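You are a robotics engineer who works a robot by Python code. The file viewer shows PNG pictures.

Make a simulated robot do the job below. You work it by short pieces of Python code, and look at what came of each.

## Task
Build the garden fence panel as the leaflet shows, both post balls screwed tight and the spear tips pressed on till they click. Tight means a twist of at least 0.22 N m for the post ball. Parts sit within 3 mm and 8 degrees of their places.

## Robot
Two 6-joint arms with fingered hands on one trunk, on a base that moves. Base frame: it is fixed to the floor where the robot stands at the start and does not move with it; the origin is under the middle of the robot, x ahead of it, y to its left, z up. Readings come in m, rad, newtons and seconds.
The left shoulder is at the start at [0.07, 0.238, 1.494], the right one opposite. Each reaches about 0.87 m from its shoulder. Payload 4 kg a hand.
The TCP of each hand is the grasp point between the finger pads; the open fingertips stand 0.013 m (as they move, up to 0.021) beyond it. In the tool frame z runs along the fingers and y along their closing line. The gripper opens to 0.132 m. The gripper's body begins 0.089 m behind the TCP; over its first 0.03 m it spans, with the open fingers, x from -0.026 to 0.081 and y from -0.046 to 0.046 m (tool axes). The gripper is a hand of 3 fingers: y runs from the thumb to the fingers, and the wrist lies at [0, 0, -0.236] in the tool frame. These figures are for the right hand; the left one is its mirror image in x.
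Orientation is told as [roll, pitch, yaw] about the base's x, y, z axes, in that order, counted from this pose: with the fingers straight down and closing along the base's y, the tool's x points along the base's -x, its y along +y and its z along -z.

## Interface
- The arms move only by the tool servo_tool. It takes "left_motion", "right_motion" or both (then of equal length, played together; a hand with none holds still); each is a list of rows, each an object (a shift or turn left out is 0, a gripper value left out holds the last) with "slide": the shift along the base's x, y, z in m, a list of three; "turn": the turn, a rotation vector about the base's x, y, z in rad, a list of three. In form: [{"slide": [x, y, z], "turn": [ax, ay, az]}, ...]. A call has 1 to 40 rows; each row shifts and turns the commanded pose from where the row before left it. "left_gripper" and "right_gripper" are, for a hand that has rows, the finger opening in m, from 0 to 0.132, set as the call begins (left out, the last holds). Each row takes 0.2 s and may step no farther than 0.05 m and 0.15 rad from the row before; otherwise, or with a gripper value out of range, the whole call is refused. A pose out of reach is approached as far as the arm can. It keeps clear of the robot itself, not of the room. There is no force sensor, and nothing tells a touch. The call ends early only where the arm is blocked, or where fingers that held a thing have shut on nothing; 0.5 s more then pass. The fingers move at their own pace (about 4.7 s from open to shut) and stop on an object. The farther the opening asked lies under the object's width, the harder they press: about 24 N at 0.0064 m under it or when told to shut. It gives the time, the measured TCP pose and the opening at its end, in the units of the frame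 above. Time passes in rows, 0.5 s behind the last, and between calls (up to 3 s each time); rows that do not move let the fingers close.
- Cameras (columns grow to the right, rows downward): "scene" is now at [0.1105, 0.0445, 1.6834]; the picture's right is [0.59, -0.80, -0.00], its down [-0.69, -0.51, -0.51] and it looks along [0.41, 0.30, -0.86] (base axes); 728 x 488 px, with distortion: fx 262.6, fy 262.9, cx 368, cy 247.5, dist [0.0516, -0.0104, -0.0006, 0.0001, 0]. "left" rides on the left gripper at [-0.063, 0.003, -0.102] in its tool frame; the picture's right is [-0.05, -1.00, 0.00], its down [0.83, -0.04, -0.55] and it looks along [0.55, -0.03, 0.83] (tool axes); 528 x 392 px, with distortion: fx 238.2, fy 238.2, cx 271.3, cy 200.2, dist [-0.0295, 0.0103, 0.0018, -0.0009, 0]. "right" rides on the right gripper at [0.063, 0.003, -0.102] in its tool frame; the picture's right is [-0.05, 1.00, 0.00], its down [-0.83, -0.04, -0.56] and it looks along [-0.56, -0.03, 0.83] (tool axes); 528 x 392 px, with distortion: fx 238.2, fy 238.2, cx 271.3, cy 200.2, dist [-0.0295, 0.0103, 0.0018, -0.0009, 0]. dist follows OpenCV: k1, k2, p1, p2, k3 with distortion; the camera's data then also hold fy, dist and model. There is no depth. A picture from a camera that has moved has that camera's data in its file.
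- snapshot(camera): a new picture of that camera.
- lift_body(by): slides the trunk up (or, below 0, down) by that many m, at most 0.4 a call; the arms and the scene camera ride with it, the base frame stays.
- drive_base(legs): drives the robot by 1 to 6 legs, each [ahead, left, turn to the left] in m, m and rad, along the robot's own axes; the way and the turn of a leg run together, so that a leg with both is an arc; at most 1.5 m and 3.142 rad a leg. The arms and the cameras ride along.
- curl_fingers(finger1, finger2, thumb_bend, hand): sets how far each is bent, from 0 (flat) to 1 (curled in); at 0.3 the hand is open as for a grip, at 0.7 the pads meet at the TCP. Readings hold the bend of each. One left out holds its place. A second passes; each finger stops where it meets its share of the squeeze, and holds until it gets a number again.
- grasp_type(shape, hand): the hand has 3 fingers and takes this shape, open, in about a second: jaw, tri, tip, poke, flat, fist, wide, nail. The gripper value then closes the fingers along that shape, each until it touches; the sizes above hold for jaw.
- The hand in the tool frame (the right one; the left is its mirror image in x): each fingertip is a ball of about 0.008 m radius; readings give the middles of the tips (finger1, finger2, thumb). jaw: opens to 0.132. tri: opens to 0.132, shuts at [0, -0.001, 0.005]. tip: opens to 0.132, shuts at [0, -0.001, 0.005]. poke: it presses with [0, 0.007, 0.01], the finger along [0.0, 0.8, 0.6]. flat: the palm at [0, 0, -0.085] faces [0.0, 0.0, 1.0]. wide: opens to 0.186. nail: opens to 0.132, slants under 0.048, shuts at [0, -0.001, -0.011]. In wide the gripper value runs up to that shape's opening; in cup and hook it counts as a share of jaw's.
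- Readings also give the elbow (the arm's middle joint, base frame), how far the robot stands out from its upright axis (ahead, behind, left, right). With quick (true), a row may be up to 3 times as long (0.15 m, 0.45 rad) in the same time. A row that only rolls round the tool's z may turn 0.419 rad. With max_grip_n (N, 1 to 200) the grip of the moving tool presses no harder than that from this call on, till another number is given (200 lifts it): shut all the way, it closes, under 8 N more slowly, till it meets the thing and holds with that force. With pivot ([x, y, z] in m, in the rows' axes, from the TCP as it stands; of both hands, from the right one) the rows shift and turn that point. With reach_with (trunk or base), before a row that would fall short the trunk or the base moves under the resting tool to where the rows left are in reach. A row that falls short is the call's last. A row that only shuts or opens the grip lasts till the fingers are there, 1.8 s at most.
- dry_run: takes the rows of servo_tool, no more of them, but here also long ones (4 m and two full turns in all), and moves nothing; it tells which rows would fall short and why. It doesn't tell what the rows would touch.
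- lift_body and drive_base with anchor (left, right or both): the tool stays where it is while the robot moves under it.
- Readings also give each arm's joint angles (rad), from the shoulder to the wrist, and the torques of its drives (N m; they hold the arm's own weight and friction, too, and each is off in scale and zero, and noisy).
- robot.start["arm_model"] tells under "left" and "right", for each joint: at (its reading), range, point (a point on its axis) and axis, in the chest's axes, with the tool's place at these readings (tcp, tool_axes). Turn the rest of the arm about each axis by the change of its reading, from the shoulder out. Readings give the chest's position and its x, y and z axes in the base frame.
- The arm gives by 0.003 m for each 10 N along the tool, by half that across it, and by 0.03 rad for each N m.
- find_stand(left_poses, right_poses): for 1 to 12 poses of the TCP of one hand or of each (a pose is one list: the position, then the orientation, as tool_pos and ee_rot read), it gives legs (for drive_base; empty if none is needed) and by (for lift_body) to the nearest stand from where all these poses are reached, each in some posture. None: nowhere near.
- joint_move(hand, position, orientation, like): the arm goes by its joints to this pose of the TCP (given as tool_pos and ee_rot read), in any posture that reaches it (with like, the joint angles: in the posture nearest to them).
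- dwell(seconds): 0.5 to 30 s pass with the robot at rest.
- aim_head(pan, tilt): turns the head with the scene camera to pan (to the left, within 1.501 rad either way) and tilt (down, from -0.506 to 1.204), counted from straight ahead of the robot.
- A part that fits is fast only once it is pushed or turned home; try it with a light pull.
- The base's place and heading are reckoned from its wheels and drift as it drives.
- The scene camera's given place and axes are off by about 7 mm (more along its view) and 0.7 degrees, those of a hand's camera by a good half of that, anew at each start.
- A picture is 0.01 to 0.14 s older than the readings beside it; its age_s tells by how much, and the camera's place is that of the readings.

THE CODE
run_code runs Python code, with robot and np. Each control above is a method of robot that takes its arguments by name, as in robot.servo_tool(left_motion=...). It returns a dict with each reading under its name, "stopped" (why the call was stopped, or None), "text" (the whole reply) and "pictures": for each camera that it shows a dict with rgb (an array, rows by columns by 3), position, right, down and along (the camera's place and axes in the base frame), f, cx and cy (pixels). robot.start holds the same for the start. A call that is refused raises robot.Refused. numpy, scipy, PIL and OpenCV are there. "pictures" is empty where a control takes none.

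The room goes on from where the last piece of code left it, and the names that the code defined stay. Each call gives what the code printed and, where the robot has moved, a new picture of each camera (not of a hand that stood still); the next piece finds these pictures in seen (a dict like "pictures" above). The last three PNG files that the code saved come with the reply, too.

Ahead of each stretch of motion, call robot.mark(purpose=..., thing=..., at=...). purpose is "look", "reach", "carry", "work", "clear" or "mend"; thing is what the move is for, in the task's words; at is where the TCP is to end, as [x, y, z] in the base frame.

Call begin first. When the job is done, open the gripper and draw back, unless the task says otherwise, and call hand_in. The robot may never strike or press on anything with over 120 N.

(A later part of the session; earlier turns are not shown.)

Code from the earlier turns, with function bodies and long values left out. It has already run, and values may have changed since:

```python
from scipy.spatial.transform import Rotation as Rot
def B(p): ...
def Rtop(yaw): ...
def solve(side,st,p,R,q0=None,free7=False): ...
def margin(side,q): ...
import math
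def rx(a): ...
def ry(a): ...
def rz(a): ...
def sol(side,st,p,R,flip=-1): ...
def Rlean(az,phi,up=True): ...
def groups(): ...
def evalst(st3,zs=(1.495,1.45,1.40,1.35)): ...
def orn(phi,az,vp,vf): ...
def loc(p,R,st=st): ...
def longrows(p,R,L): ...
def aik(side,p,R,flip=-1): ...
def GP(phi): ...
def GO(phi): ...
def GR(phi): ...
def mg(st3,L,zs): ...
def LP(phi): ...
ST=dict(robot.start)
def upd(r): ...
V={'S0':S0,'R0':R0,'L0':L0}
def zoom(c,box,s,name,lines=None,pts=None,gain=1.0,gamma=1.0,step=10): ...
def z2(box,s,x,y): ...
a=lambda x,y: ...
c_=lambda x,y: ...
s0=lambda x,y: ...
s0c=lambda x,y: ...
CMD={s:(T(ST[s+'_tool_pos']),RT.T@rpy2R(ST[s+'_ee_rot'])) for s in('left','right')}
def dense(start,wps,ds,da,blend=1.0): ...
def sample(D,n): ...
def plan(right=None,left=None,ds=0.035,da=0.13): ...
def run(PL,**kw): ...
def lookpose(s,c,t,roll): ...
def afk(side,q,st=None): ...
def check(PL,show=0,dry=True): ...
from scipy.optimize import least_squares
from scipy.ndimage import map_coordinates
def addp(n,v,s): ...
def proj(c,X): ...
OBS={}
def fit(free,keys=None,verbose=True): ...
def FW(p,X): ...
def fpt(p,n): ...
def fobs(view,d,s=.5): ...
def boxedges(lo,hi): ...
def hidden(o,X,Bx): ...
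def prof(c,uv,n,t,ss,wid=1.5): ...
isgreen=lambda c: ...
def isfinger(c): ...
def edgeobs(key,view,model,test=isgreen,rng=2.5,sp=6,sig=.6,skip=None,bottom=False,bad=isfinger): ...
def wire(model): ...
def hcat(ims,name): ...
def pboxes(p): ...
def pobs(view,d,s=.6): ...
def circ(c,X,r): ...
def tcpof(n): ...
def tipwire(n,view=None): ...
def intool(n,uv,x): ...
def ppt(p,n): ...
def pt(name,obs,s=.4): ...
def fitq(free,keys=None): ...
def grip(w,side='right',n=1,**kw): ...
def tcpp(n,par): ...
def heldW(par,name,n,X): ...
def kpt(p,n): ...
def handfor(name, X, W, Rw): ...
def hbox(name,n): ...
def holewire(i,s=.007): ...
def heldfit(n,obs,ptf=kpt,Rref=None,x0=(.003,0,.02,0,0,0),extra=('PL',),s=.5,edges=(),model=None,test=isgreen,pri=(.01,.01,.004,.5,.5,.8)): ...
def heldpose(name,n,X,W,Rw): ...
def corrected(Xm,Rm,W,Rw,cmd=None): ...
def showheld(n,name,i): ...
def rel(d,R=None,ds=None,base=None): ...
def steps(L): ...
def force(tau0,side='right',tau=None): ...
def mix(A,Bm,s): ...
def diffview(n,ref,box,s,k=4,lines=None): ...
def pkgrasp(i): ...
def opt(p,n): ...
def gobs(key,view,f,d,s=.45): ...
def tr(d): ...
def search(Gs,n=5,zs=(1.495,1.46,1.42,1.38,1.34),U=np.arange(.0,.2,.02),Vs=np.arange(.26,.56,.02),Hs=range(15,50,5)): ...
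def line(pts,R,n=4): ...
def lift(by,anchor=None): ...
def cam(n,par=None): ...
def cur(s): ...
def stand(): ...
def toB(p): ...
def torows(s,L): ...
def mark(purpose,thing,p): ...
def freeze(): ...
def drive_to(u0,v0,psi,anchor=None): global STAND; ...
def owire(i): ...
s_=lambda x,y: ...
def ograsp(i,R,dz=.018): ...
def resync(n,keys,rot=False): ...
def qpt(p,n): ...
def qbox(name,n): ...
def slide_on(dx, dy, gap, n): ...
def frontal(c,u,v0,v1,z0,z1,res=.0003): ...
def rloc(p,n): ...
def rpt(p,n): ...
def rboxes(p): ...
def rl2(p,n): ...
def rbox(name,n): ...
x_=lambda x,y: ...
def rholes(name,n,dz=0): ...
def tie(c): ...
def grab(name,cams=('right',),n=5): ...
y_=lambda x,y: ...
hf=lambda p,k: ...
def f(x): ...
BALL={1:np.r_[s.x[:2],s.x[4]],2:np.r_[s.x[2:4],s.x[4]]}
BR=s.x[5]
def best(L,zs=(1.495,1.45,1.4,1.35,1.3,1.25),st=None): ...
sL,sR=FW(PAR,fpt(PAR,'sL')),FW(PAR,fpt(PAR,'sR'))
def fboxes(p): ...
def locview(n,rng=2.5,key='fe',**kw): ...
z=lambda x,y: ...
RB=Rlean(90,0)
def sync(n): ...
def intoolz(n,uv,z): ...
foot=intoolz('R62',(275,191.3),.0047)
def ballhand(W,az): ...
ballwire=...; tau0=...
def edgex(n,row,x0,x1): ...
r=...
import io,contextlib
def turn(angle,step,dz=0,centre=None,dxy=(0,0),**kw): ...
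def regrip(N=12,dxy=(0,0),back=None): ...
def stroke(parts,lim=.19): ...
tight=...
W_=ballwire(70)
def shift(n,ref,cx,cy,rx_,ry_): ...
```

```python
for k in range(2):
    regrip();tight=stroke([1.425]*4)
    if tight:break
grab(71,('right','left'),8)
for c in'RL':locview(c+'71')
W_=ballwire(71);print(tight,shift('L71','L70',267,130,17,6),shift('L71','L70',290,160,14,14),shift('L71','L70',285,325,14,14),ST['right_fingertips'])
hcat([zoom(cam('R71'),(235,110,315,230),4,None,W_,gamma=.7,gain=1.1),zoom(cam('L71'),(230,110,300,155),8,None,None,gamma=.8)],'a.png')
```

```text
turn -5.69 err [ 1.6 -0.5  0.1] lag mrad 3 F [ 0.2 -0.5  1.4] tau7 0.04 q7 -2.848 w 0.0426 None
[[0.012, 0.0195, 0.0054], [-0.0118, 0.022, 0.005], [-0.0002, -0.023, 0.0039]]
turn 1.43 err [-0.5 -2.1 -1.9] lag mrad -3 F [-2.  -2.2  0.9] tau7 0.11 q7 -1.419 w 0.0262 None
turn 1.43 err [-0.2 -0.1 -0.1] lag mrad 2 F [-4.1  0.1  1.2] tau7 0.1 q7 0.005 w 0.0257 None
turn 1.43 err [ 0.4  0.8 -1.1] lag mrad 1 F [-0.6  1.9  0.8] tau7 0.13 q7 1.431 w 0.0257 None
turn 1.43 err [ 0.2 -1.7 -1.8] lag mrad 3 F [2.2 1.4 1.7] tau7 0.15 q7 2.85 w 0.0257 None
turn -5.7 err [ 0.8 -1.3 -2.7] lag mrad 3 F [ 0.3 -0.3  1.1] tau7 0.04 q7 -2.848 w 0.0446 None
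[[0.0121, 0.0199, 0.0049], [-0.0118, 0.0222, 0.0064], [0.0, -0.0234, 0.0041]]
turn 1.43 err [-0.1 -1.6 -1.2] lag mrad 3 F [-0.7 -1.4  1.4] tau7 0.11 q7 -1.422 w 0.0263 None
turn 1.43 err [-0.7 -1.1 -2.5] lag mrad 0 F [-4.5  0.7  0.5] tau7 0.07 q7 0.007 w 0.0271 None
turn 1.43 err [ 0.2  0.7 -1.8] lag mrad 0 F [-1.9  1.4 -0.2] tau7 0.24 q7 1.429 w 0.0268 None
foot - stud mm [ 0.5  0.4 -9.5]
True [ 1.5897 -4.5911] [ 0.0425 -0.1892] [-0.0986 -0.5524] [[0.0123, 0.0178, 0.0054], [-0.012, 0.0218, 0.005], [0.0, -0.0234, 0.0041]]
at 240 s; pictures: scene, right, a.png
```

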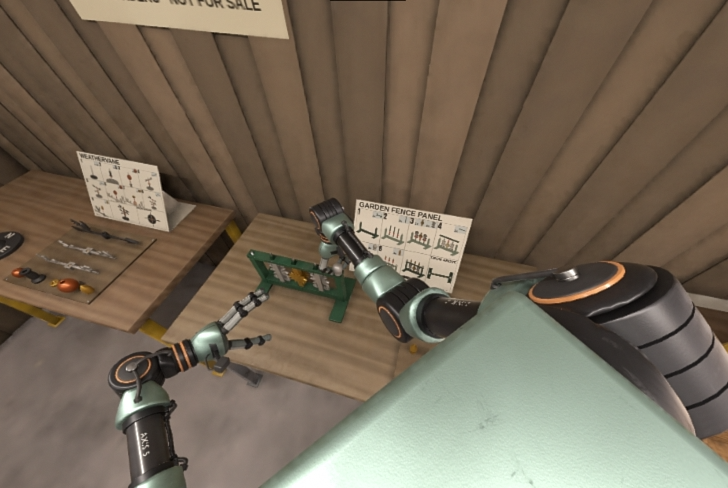

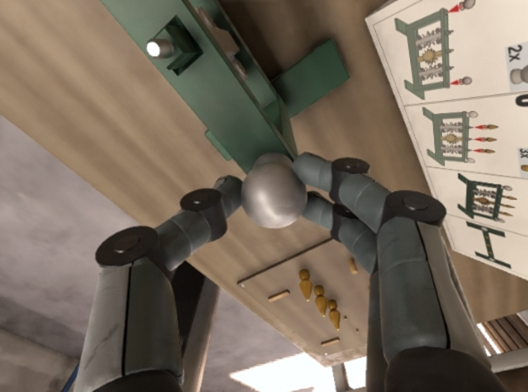

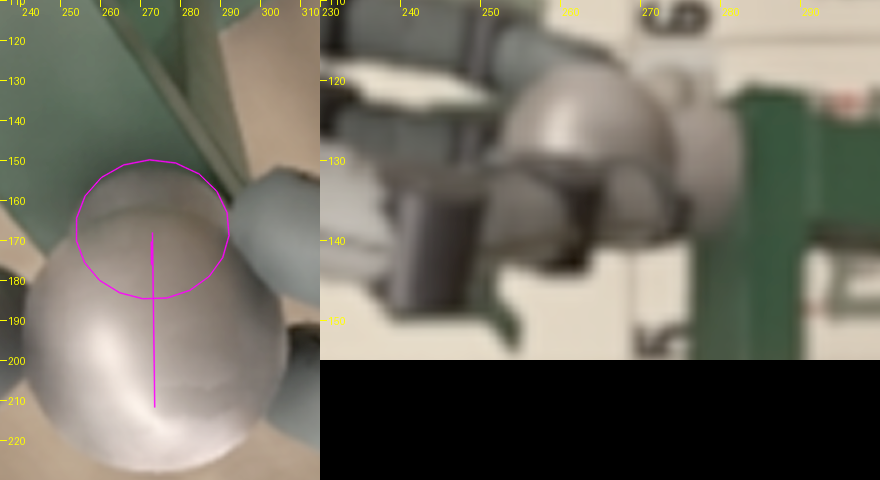

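```python
def tighten(goal=.40,nmax=8):
    for k in range(nmax):
        if ST['right_joint angles'][6]>2.8: return False
        r=turn(.12,.06,**(dict(right_gripper=0.0,max_grip_n=200) if k==0 else {}))
        if r['right_joint torques'][6]>=goal: return True
    return False
print(tighten(nmax=4))
grab(72,('right','left'),8);print(ST['right_fingertips'])
print(shift('L72','L70',290,160,14,14),shift('L72','L70',285,325,14,14),shift('L72','L70',240,110,25,25))
```

```text
turn 0.12 err [-0.1  0.9 -2.1] lag mrad 10 F [-1.   2.5 -2.2] tau7 0.3 q7 1.541 w 0.0268 None
turn 0.12 err [ 0.   0.8 -2.1] lag mrad 8 F [-1.   3.9 -2.2] tau7 0.41 q7 1.663 w 0.0268 None
True
[[0.0123, 0.0178, 0.0054], [-0.0122, 0.0199, 0.0048], [-0.0002, -0.0218, 0.0027]]
[-0.026  -0.2908] [-0.0817 -0.4376] [-7.4907 18.8098]
at 241 s; pictures: scene, right
```

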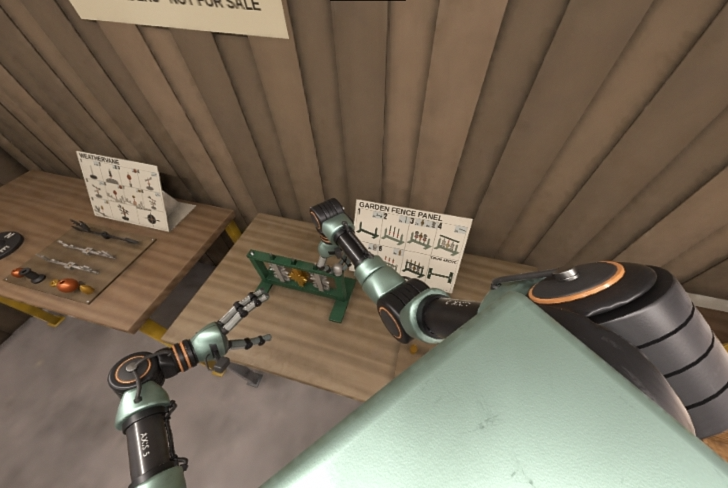

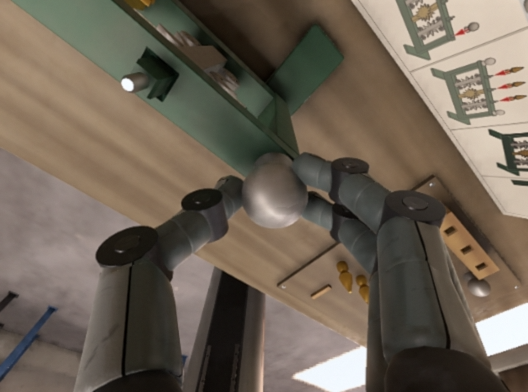

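```python
r=turn(.08,.04);print(r['right_joint torques'],r['right_fingertips'])
```

```text
turn 0.08 err [-0.   1.  -2.2] lag mrad 12 F [-0.4  2.9 -2.6] tau7 0.47 q7 1.738 w 0.0269 None
[14.82, 2.05, -0.46, 6.23, -0.4, -0.51, 0.47] [[0.0123, 0.0178, 0.0054], [-0.0122, 0.0199, 0.0048], [-0.0002, -0.0218, 0.0027]]
at 242 s; pictures: scene, right
```

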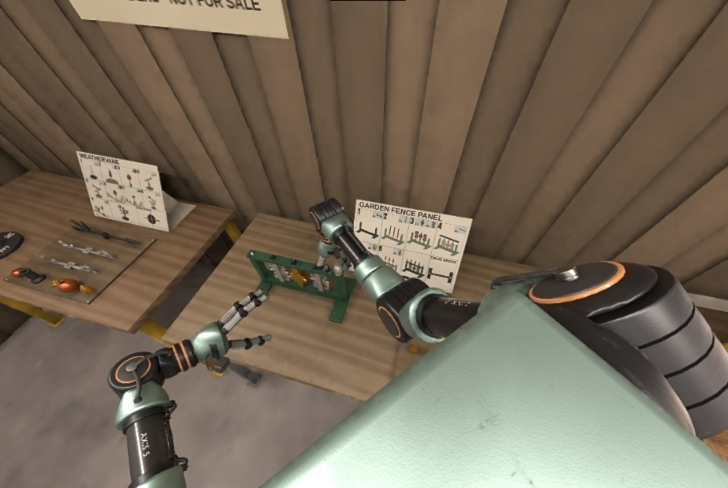

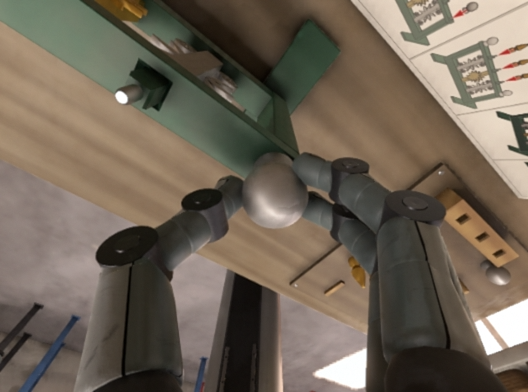

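```python
p,R=CMD['right'];up=p+[0,-.004,.04];g=BALL[1]+[0,0,.0045]
mark('clear','post ball',up)
r=grip(0.048)
PL=plan(right=[(up,R,.02),((.68,.28,1.01),Rlean(55,0)),((.69,.08,.92),Rlean(78,0)),((.70,-.06,.88),RB),(g+[0,.003,.042],RB,.028),(g+[0,0,.034],RB,.012)],ds=.042)
if r['right_width']>.038 and check(PL):
    mark('reach','post ball',g)
    r=run(PL);grab(73,('right','left'));sync('R73')
    hcat([zoom(cam('R73'),(220,130,330,220),5,None,[circ(cam('R73'),BALL[1],BR)],gamma=.8),zoom(cam('L73'),(230,110,300,155),8,None,wire(fboxes),gamma=.8)],'a.png')
```

```text
right at [0.6825 0.3981 0.9984] err mm [ 0.8 -1.4 -1.6] mrad [-6.  6.  3.] w 0.0487 t 243.1 stopped None
[[0.0127, 0.032, 0.0044], [-0.0115, 0.0323, 0.0045], [-0.0001, -0.0334, 0.0045]]
right 18 rows; margins [0.58 0.19 0.41 0.84 1.81 0.17 1.25] min|j6| 0.86 step 0.12 end [-0.56  0.89  0.    1.31  1.05 -0.86  0.58]
right at [ 0.7007 -0.1119  0.8542] err mm [ 0.8 -0.7 -0.7] mrad [1. 5. 5.] w 0.0488 t 247.7 stopped None
cam [ 0.   0.4 -1.9] read [ 0.8 -0.7 -0.7]
at 248 s; pictures: scene, right, a.png
```

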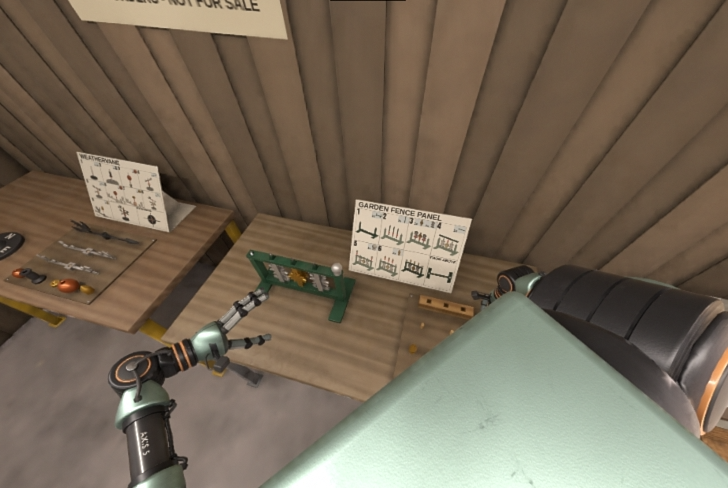

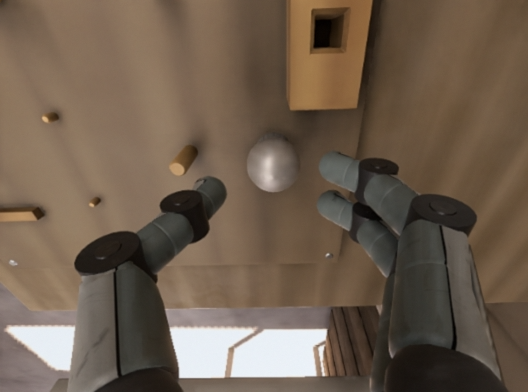

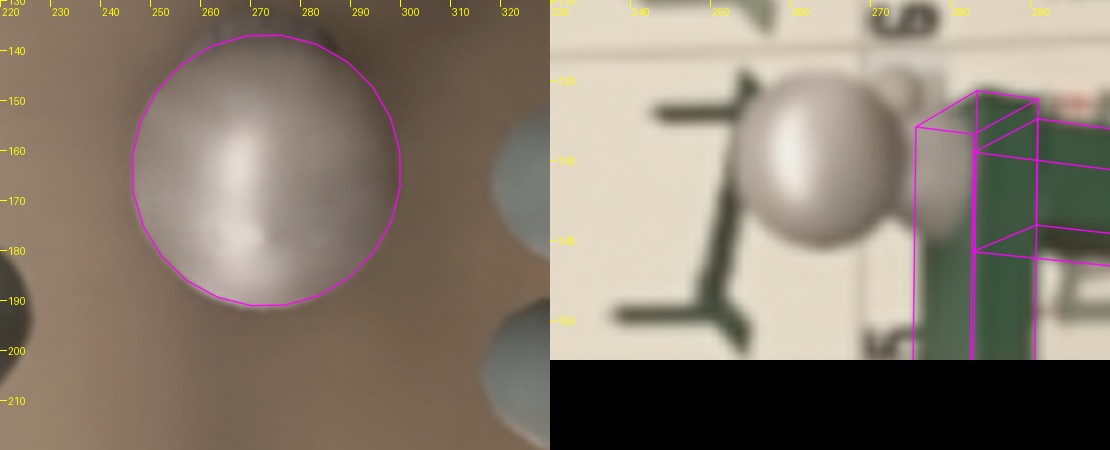

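```python
r=run(plan(right=[(g+[-.0003,-.0007,.001],RB)],ds=.01),right_gripper=0.044);grab(74)
r=grip(0.0,max_grip_n=12)
if .022<r['right_width']<.038:
    mark('carry','post ball',sL+[0,0,.03])
    PL=plan(right=[rel((0,0,.04),ds=.012),((.69,-.085,.895),Rlean(98,0)),((.67,0.0,.935),Rlean(125,0))],ds=.033,da=.138)
    if check(PL):
        r=run(PL);grab(75,('right',));print(ST['right_fingertips'],tcpof('R74')[0])
        if r['right_width']>.022:
            r=drive_to(.10,.458,40.7);grab(76,('right','left','scene'))
            hcat([zoom(cam(n),(220,135,330,245),4,None,gamma=.7,gain=1.1) for n in('R74','R76')]+[zoom(cam('L76'),(240,0,440,200),3,None,wire(fboxes),gamma=.8,step=20)],'a.png')
```

```text
right at [ 0.7003 -0.1127  0.8201] err mm [ 0.7 -0.8 -1.8] mrad [1. 5. 5.] w 0.0426 t 249.0 stopped None
right at [ 0.7003 -0.1126  0.8203] err mm [ 0.7 -0.7 -1.6] mrad [1. 5. 5.] w 0.0256 t 250.5 stopped None
[[0.0123, 0.0214, 0.0049], [-0.0125, 0.0209, 0.0051], [-0.0002, -0.0213, 0.004]]
right 10 rows; margins [0.48 0.96 0.29 0.74 1.81 0.9  2.36] min|j6| 0.87 step 0.11 end [-0.59  0.98  0.    1.77  0.89 -1.1   0.43]
right at [ 0.6708 -0.0006  0.9336] err mm [ 0.8 -0.6 -1.4] mrad [-2.  1.  4.] w 0.026 t 253.0 stopped None
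[[0.0123, 0.0214, 0.0049], [-0.0125, 0.0209, 0.0051], [-0.0002, -0.0213, 0.004]] [ 0.7013 -0.1115  0.8207]
drive [0.2144 0.2647] -0.13960277137004684 None [ 0.102  0.454 41.078  1.494] 255.8
left [0.456  0.7903 1.0865]
right [0.6161 0.267  0.9332]
at 256 s; pictures: scene, right, left, a.png
```

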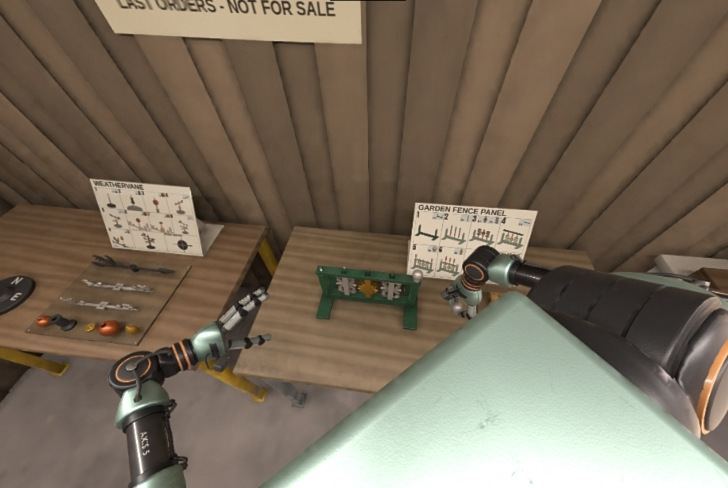

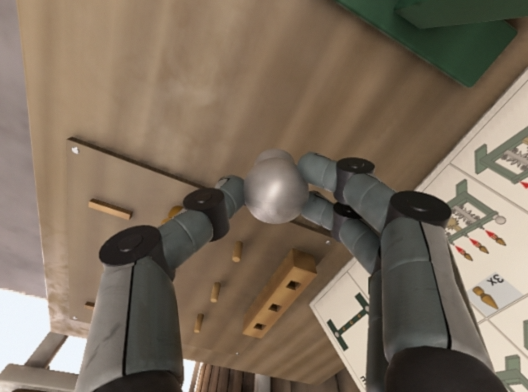

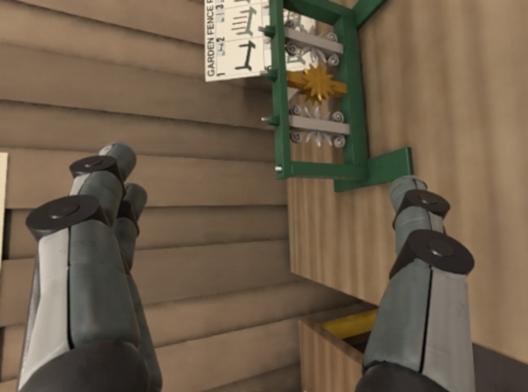

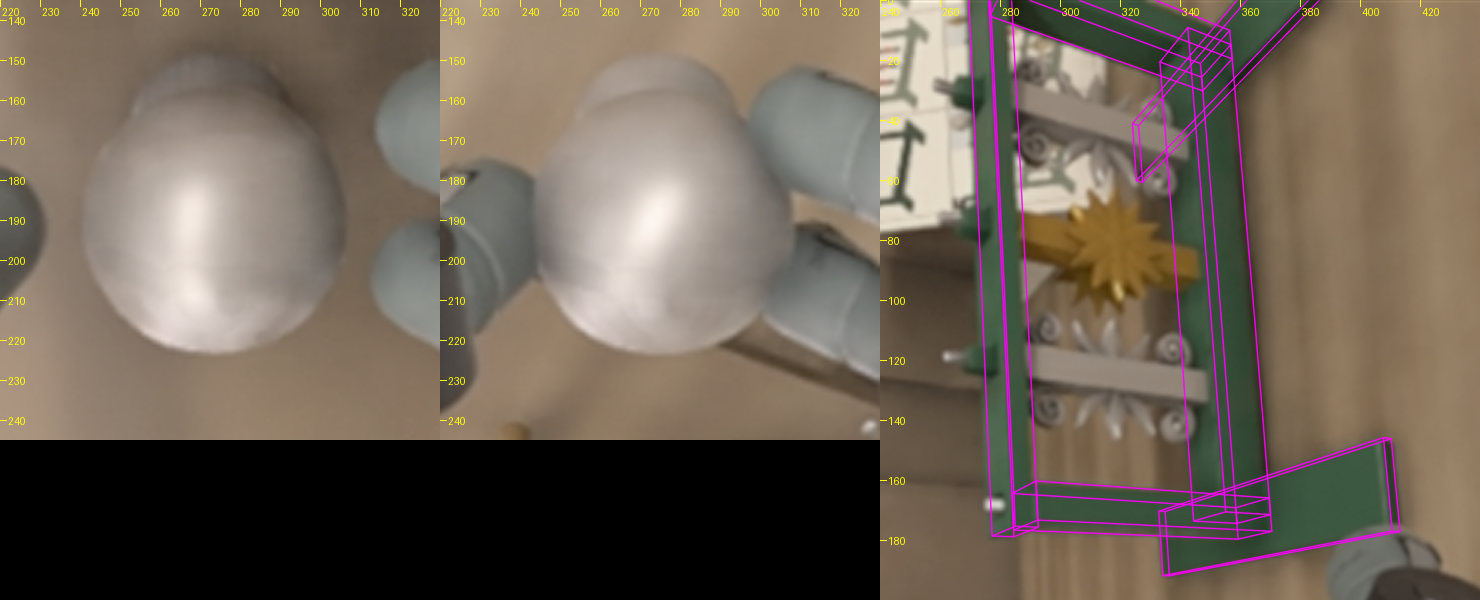

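```python
addp('st4',[0,0,0],[.01,.01,.02])
pobs('R76',{'b1':(292,284.3),'b2':(273.3,307.3),'b3':(258.3,326.3)},.8)
for it in range(2):
    for v in('L76','S76','R76'): edgeobs('fe',v,fboxes,rng=3 if it==0 else 2)
    fit(['st4','noise'],[k for k in['ppR76','feL76','feS76','feR76'] if k in OBS],it)
freeze()
foot=intoolz('R76',(276,190.3),.0042);print(foot,intoolz('R76',(274,148),.0305));foot[2]=.0317;stud=sL
j=sol('right',stand(),*ballhand(sL,90))[0];print(j);AZ=90+math.degrees(j[6]+2.8)
PL=plan(right=[ballhand((.60,.36,.945),150),ballhand((.61,.50,.985),200),ballhand((.645,.64,1.008),252),ballhand(sL+[-.01,-.012,.022],AZ-12),ballhand(sL+[0,0,.007],AZ)+(.012,)],ds=.035,da=.138)
if check(PL):
    r=run(PL);grab(77,('right','left','scene'),8);print(ST['right_fingertips']);tau0=np.array(ST['right_joint torques'])
    for c in'RL':locview(c+'77')
    W_=ballwire(77)
    hcat([zoom(cam('R77'),(235,110,315,230),5,None,W_,gamma=.7,gain=1.1),zoom(cam('L77'),(230,145,300,190),8,None,None,gamma=.8),zoom(cam('L77'),(230,145,300,190),8,None,W_,gamma=.8)],'a.png')
```

```text
st4 [-0.0018 -0.0003 -0.0018] +- [0.5 0.5 1.9]
{'ppR76': (3, 0.55), 'feL76': (34, 0.38), 'feS76': (29, 0.53), 'feR76': (13, 0.15)}
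[-0.0002  0.0014  0.0042] [0.013  0.0013 0.0305]
[ 0.7155 -0.1008  0.      0.8512 -0.076  -1.5693  0.7815]
right 24 rows; margins [0.58 0.14 0.22 0.57 1.99 0.1  0.2 ] min|j6| 1.14 step 0.17 end [ 0.72 -0.1   0.    0.86 -0.07 -1.59 -2.8 ]
right at [0.687  0.7193 1.0142] err mm [0.7 0.2 0.2] mrad [-4.  3. -3.] w 0.026 t 261.6 stopped None
[[0.0123, 0.0214, 0.0049], [-0.0125, 0.0209, 0.0051], [-0.0002, -0.0213, 0.004]]
foot - stud mm [-0.1 -1.9  5.8]
at 262 s; pictures: scene, right, a.png
```

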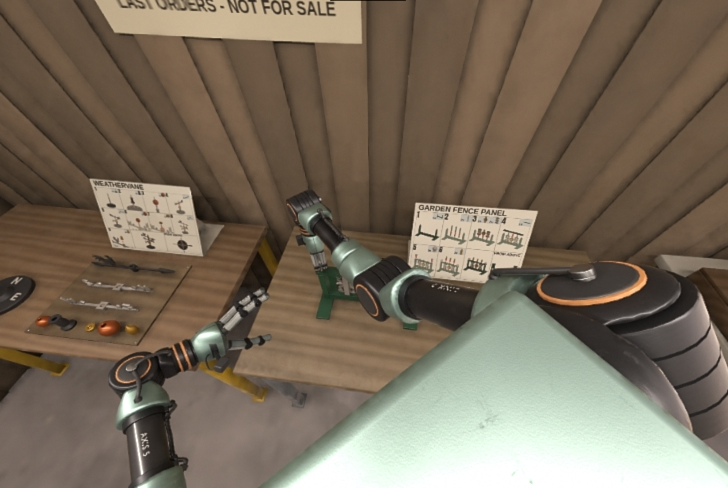

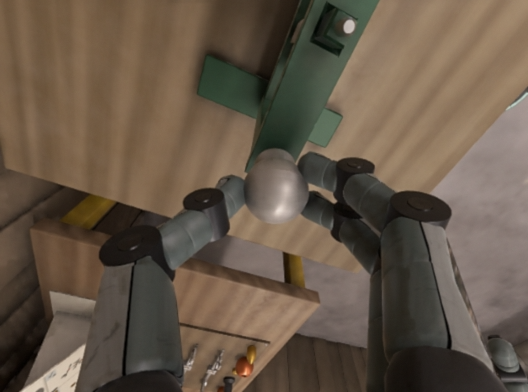

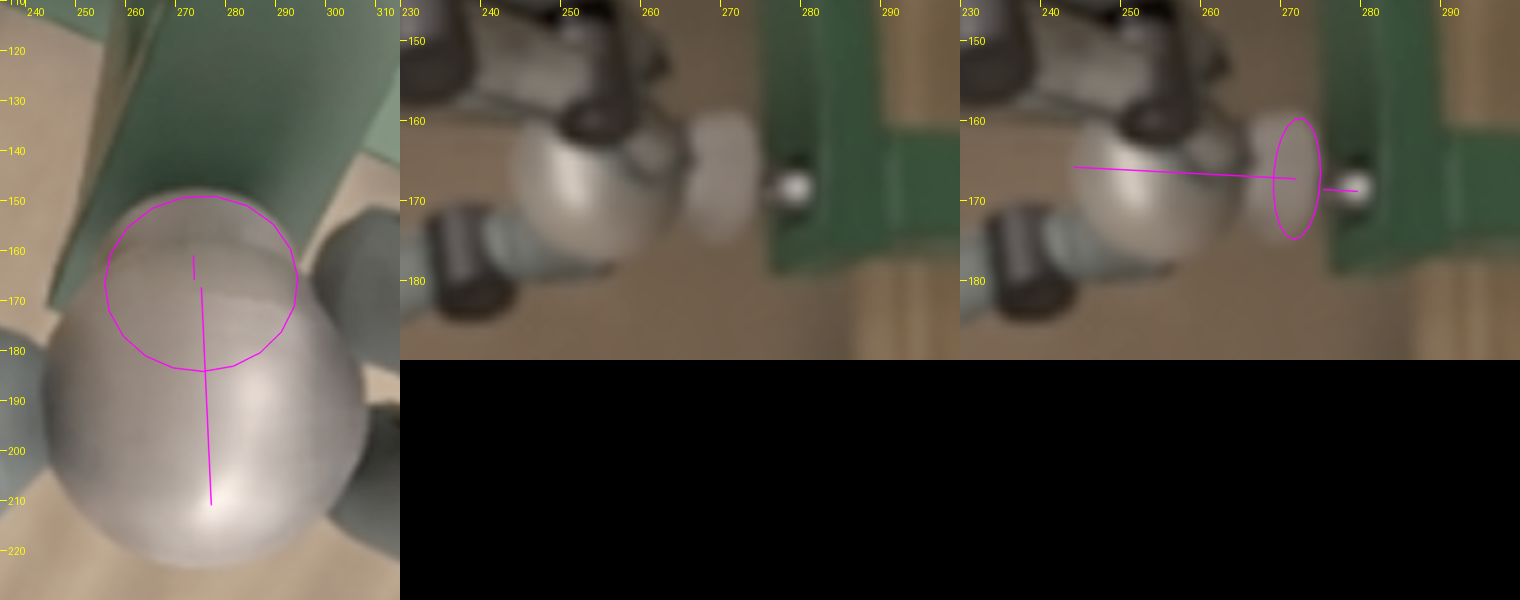

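```python
r=run(steps([(.2,1.9,-2),(.2,1.9,-5),(.2,1.9,-8),(.2,1.9,-9.8)]));f=force(tau0);print(f)
grab(78,('right','left'),8);print(ST['right_fingertips'])
for c in'RL':locview(c+'78')
W_=ballwire(78)
if 2<f[2]<9:
    mark('work','post ball',CMD['right'][0]-[0,0,.004])
    foot[:2]=[-.0003,.0008]
    r=turn(5.6,.35,-.0016)
    grab(79,('right','left'),8);print(ST['right_fingertips'])
    for c in'RL':locview(c+'79')
    W_=ballwire(79)
    hcat([zoom(cam('R79'),(235,110,315,230),4,None,W_,gamma=.7,gain=1.1),zoom(cam('L78'),(235,145,300,190),8,None,None,gamma=.7),zoom(cam('L79'),(235,145,300,190),8,None,None,gamma=.7)],'a.png')
    print(shift('L79','L78',275,168,6,9),shift('L79','L78',286,172,6,14))
```

```text
right at [0.6868 0.7196 1.0053] err mm [ 0.2 -1.4  1.1] mrad [-0. -1. -3.] w 0.0261 t 262.7 stopped None
[ 0.7 -0.4  4. ]
[[0.0123, 0.0214, 0.0049], [-0.0125, 0.0209, 0.0051], [-0.0005, -0.0215, 0.0042]]
foot - stud mm [-0.1 -0.3 -1.3]
turn 5.6 err [ 0.1 -1.8  1.4] lag mrad 6 F [-0.8 -1.5  5.2] tau7 0.11 q7 2.793 w 0.0266 None
[[0.0119, 0.0199, 0.0052], [-0.0125, 0.0209, 0.0051], [-0.0005, -0.0215, 0.0042]]
foot - stud mm [ 0.3  2.2 -1.9]
[ 0.8186 -0.4773] [0.1829 0.1517]
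at 266 s; pictures: scene, right, a.png
```

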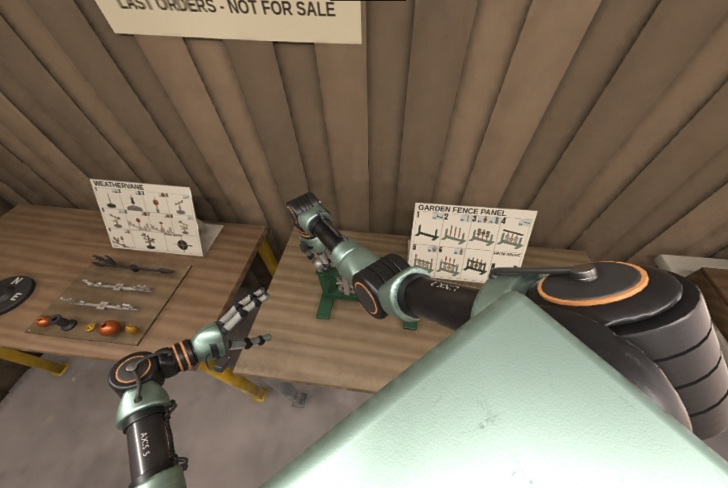

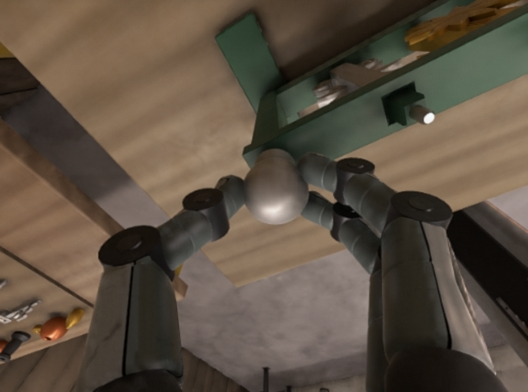

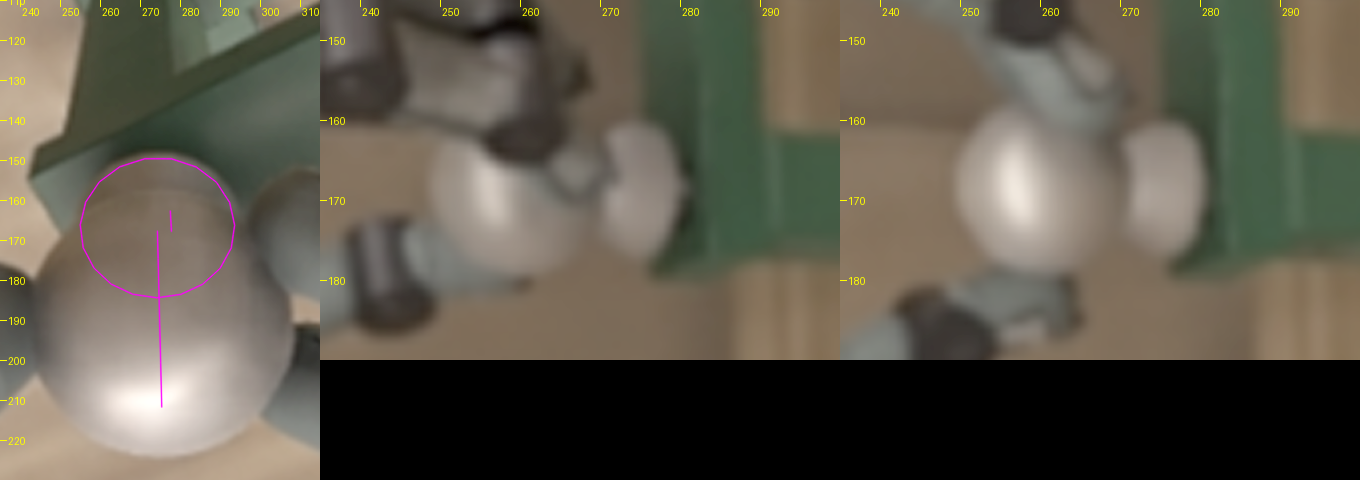

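```python
import inspect
print(force(tau0), cur('right')[0], CMD['right'][0])
r=run(steps([(0,0,3),(0,0,6)]))
print(force(tau0), r['right_fingertips'], r['right_width'])
grab(80,('right','left'))
I=[zoom(V['L79'],(225,125,315,215),6,None),zoom(V['L80'],(225,125,315,215),6,None)]
hcat(I,'a.png')
```

```text
[-0.8 -1.5  5.2] [0.6864 0.7198 1.004 ] [0.6863 0.7216 1.0026]
right at [0.687  0.7224 1.0058] err mm [ 0.6  0.8 -2.8] mrad [1. 5. 4.] w 0.0265 t 266.8 stopped None
[-0.6  0.2 -3.5] [[0.0119, 0.0199, 0.0052], [-0.0125, 0.0209, 0.0051], [-0.0005, -0.0215, 0.0042]] 0.0265
at 267 s; pictures: scene, a.png
```

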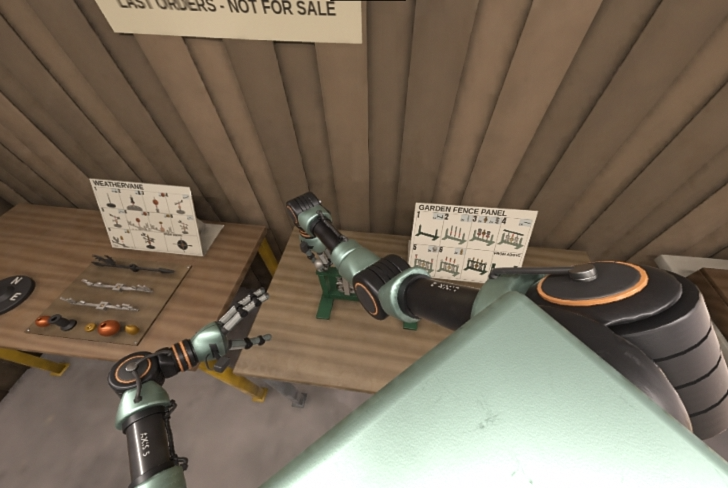

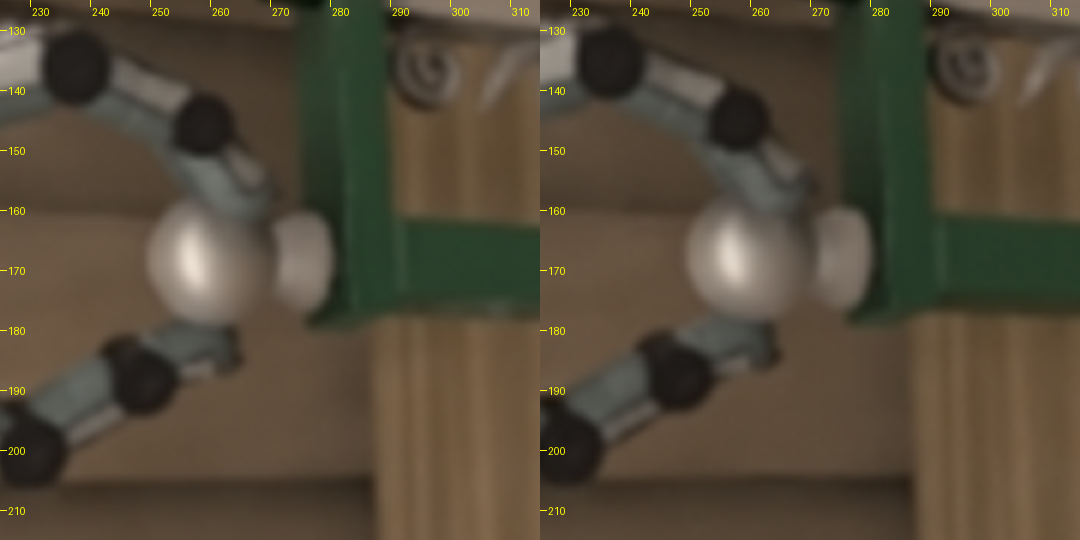

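```python
r=run(steps([(0,0,-3)]))
print(force(tau0))
regrip()
print(force(tau0))
print(stroke([5.7]))
grab(81,('right','left'))
print(shift('L81','L80',262,168,12,8))
I=[zoom(V['L80'],(225,125,315,215),6,None),zoom(V['L81'],(225,125,315,215),6,None)]
hcat(I,'a.png')
```

```text
right at [0.687  0.7224 1.0056] err mm [ 0.6  0.8 -0. ] mrad [3. 4. 5.] w 0.0265 t 267.4 stopped None
[-0.9 -0.1 -0.3]
turn -5.64 err [0.7 1.3 0.2] lag mrad -2 F [-0.5 -0.2  1.7] tau7 0.1 q7 -2.843 w 0.0438 None
[[0.0126, 0.0211, 0.0046], [-0.0123, 0.0214, 0.0046], [-0.0003, -0.0223, 0.004]]
[-0.1  0.3 -0.4]
turn 5.7 err [ 0.3 -0.7 -0.6] lag mrad 3 F [-1.5 -0.7 -1. ] tau7 0.03 q7 2.854 w 0.0268 None
False
[0.5393 0.5088]
at 277 s; pictures: scene, right, a.png
```

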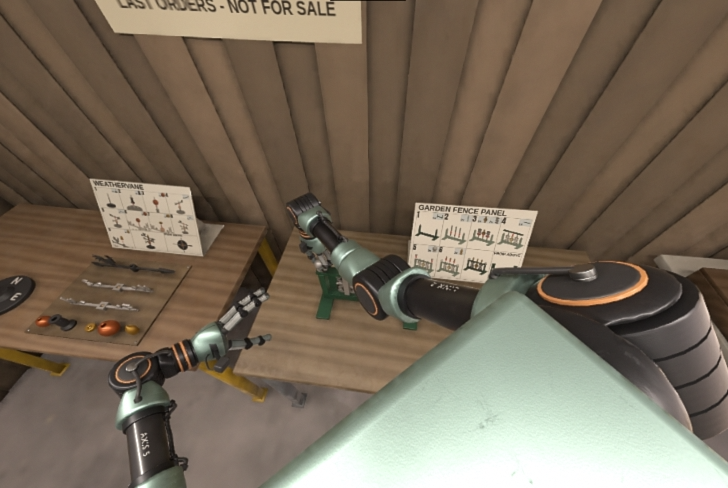

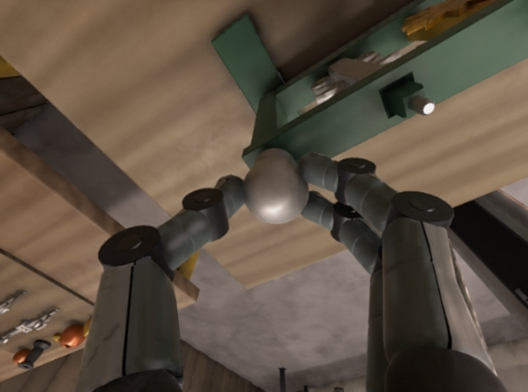

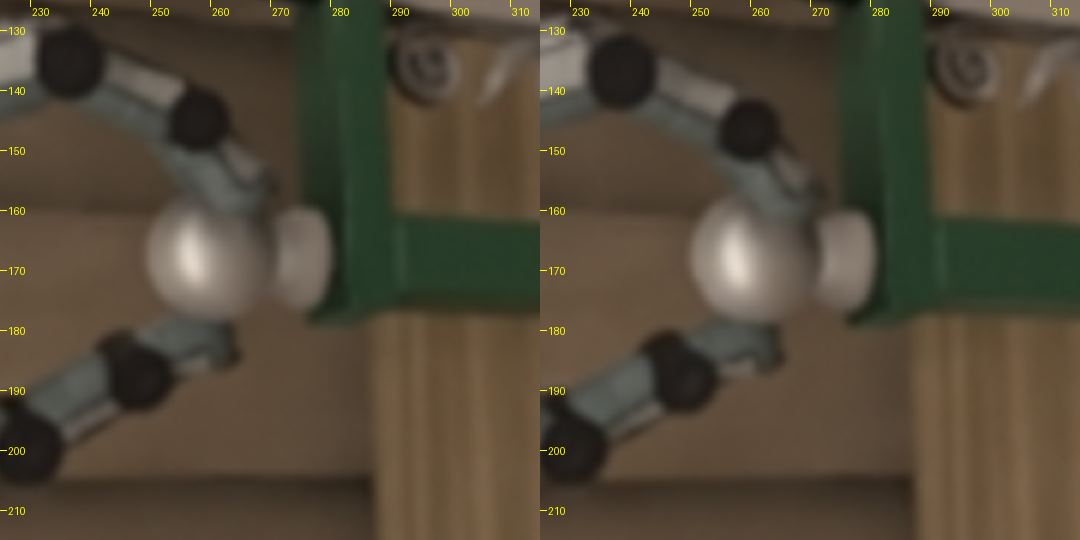

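```python
for k in range(2):
    regrip()
    if stroke([5.7]): print('torque'); break
grab(82,('right','left'))
print(shift('L82','L81',262,168,12,8))
I=[zoom(V['L81'],(225,125,315,215),6,None),zoom(V['L82'],(225,125,315,215),6,None)]
hcat(I,'a.png')
```

```text
turn -5.7 err [-0.8  0.2 -0.5] lag mrad 2 F [-0.5 -0.1  0.9] tau7 0.04 q7 -2.85 w 0.0434 None
[[0.0116, 0.0225, 0.006], [-0.0126, 0.0207, 0.006], [-0.0004, -0.0219, 0.004]]
turn 5.7 err [ 0.9 -1.2 -2.1] lag mrad -7 F [-3.1 -1.2 -0.8] tau7 0.1 q7 2.859 w 0.0266 None
turn -5.71 err [-0.4 -1.7 -1.7] lag mrad -1 F [-0.2 -0.4  1.8] tau7 0.01 q7 -2.854 w 0.0432 None
[[0.0118, 0.0199, 0.0047], [-0.0111, 0.0209, 0.0052], [-0.0003, -0.0227, 0.0039]]
turn 5.7 err [ 0.2 -2.8 -2.3] lag mrad 2 F [-0.6 -2.1  0.2] tau7 0.08 q7 2.847 w 0.0269 None
[1.6209 0.1964]
at 297 s; pictures: scene, right, a.png
```

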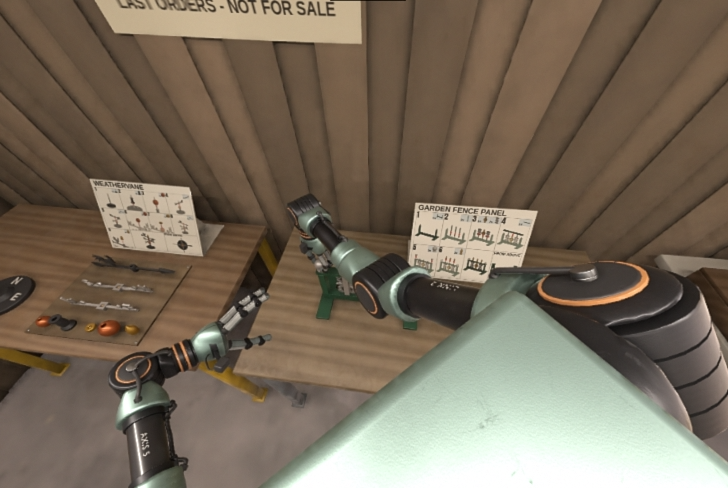

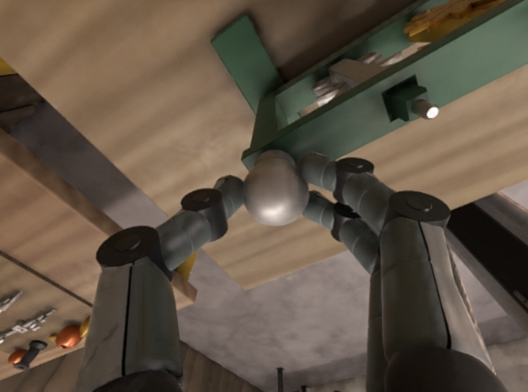

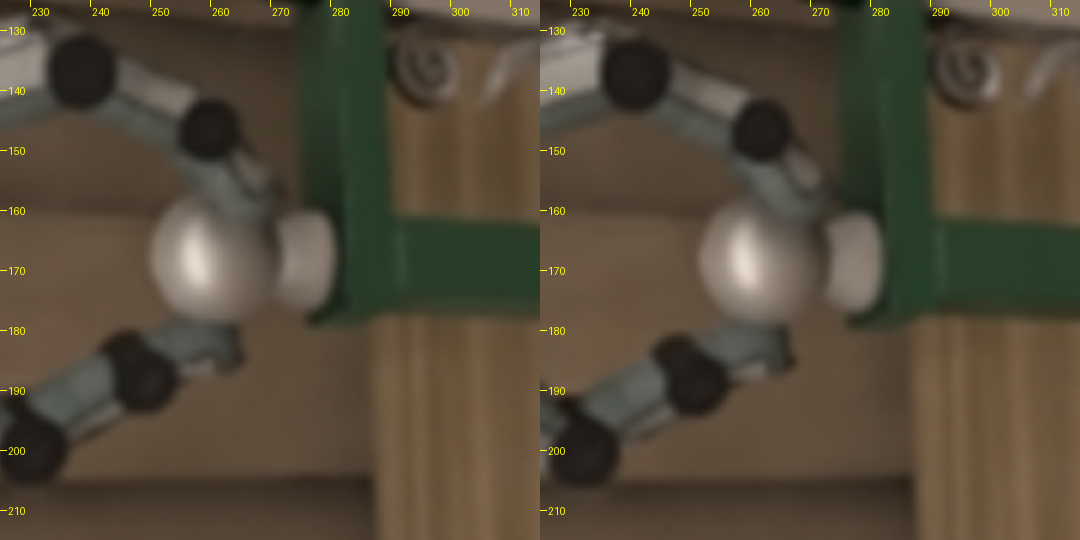

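```python
regrip()
hit=stroke([2.85,1.425,1.425])
print(hit)
if not hit:
    regrip()
    hit=stroke([1.425]*4)
    print(hit)
grab(83,('right','left'))
print(shift('L83','L82',264,168,12,8))
I=[zoom(V['L82'],(225,125,315,215),6,None),zoom(V['L83'],(225,125,315,215),6,None)]
hcat(I,'a.png')
```

```text
turn -5.69 err [ 0.4 -1.5 -1.6] lag mrad 1 F [-0.2 -0.3  1.3] tau7 0.07 q7 -2.847 w 0.0444 None
[[0.0121, 0.0221, 0.0044], [-0.0128, 0.0218, 0.0055], [0.0006, -0.0227, 0.004]]
turn 2.85 err [ 0.2 -0.7 -1.5] lag mrad 0 F [-0.7 -3.1  1.4] tau7 0.08 q7 0.003 w 0.0289 None
turn 1.43 err [-0.2 -0.8 -1.3] lag mrad -1 F [-2.8 -2.7  0.7] tau7 0.12 q7 1.433 w 0.0281 None
turn 1.43 err [-0.4  0.2 -1.1] lag mrad 2 F [-0.6 -1.   0.8] tau7 0.09 q7 2.852 w 0.0281 None
False
turn -5.7 err [-0.8  0.2 -1.6] lag mrad 1 F [-0.4 -0.2  0.6] tau7 0.09 q7 -2.847 w 0.0436 None
[[0.012, 0.0213, 0.0052], [-0.0115, 0.0211, 0.0048], [0.0002, -0.023, 0.0037]]
turn 1.43 err [-0.   0.3 -3.5] lag mrad 6 F [ 1.3 -1.4 -0.7] tau7 0.12 q7 -1.426 w 0.0276 None
turn 1.43 err [ 0.4 -1.7 -3.6] lag mrad -1 F [-0.7 -3.  -0.3] tau7 0.08 q7 0.005 w 0.0273 None
turn 1.43 err [ 1.4 -0.4 -2.5] lag mrad 8 F [-2.5 -0.6 -1.6] tau7 0.21 q7 1.424 w 0.0266 None
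True
[ 1.6119 -6.0654]
at 317 s; pictures: scene, right, a.png
```

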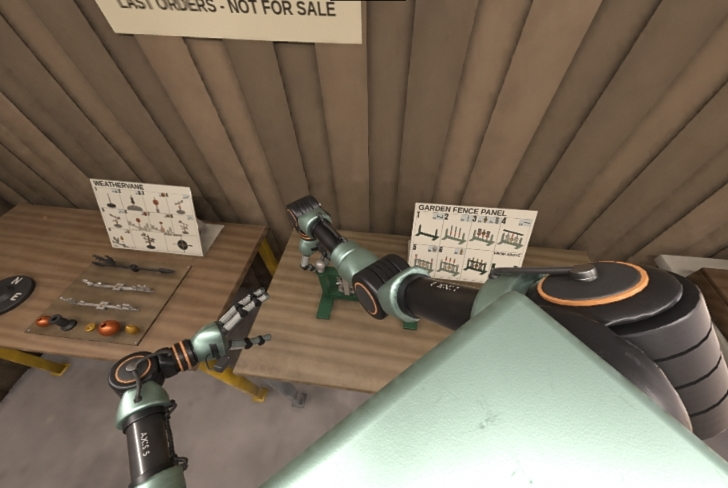

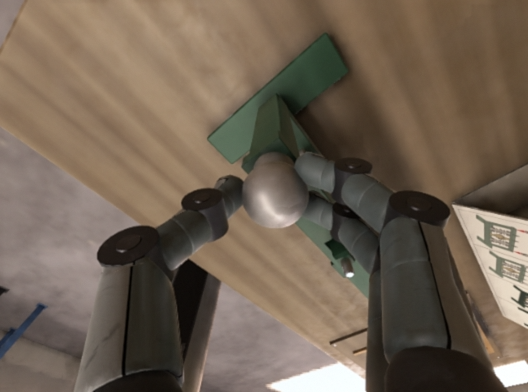

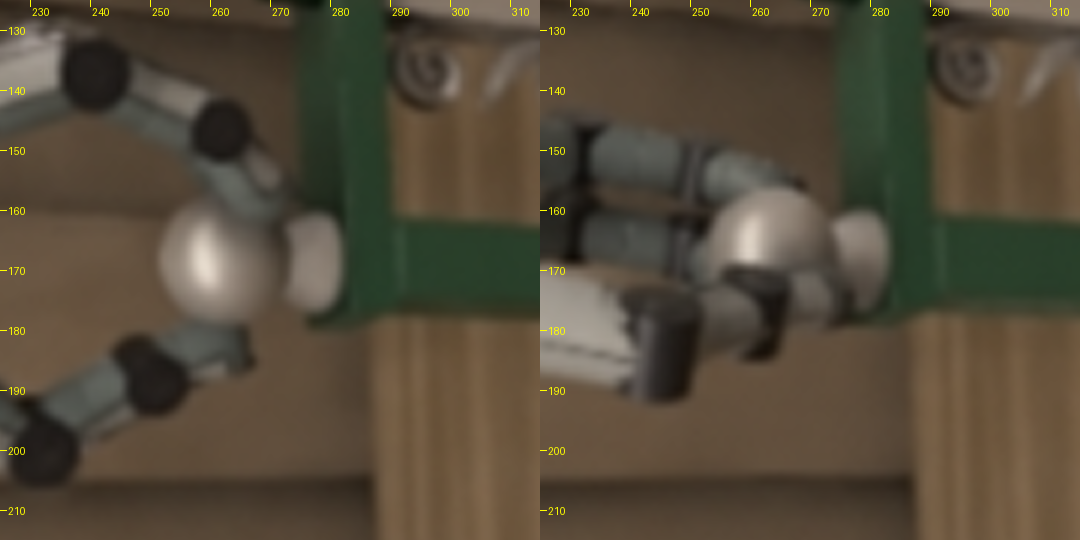

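```python
print(tighten(.44))
grab(84,('right','left'))
T=[robot.snapshot(camera='left') for _ in range(3)]
print([t.get('right_joint torques') for t in T])
I=[zoom(V['L83'],(225,125,315,215),6,None),zoom(V['L84'],(225,125,315,215),6,None)]
hcat(I,'a.png')
```

```text
turn 0.12 err [ 0.2  0.2 -4. ] lag mrad 10 F [-1.4  1.2 -3.2] tau7 0.33 q7 1.541 w 0.0266 None
turn 0.12 err [ 0.3  0.1 -3.8] lag mrad 11 F [-1.8  1.5 -6.3] tau7 0.46 q7 1.658 w 0.0266 None
True
[None, None, None]
at 320 s; pictures: scene, right, a.png
```

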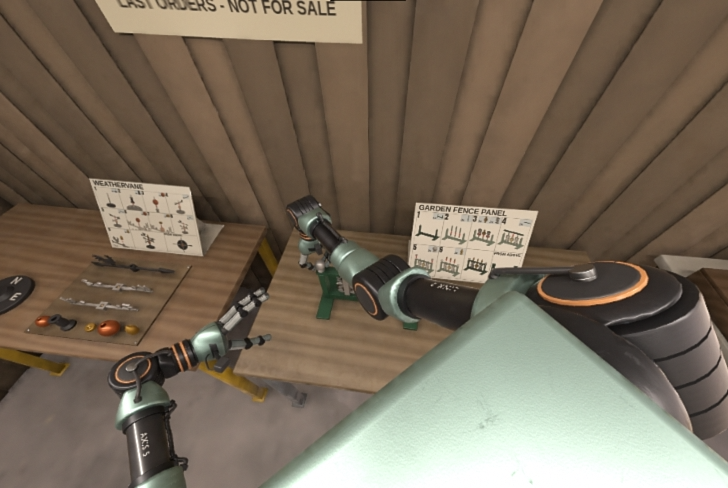

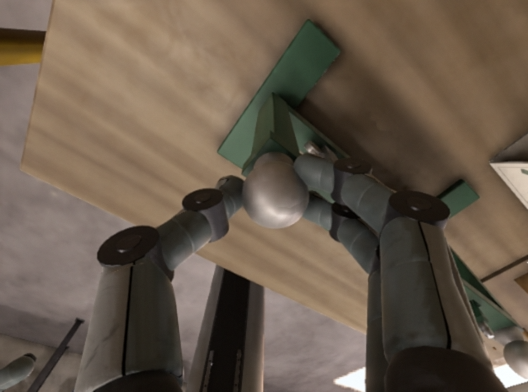

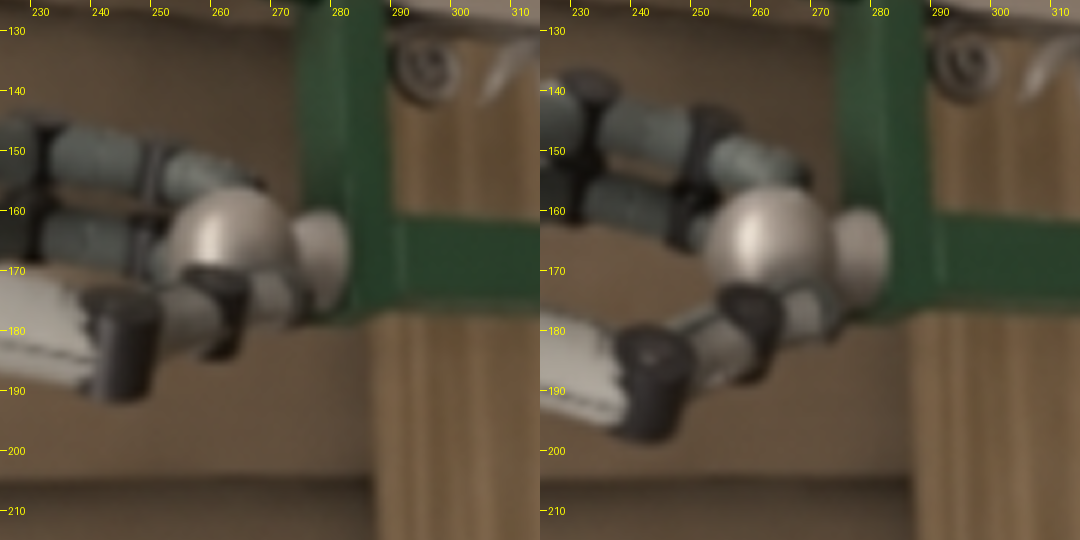

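```python
p,R=CMD['right']
mark('clear','post ball',p+[0,0,.04])
grip(0.048)
print(ST['right_joint torques'])
if ST['right_width']>.04:
    PL=plan(right=[(p+[0,0,.04],R)],ds=.02)
    if check(PL): run(PL)
grab(85,('right','left','scene'))
I=[zoom(V['L84'],(225,125,315,215),6,None),zoom(V['L85'],(225,125,315,215),6,None)]
hcat(I,'a.png')
zoom(V['L85'],(130,0,528,300),3,'b.png',step=20)
```

```text
Traceback (most recent call last):
  File "code127", line 3, in <module>
    grip(0.048)
    ~~~~^^^^^^^
  File "code38", line 3, in grip
    r=run({side:[CMD[side]]*n},**{side+'_gripper':w},**kw);print(r[side+'_fingertips']);return r
  File "code25", line 39, in run
    CMD[s]=L[-1];p,R=cur(s)
                     ~~~^^^
  File "code73", line 12, in cur
    E,t=SW[STAND];return E@T(ST[s+'_tool_pos'])+t,E@RT.T@rpy2R(ST[s+'_ee_rot'])
                           ~^^^^^^^^^^^^^^^^^^^
TypeError: 'list' object is not callable
at 322 s; pictures: scene, right
```

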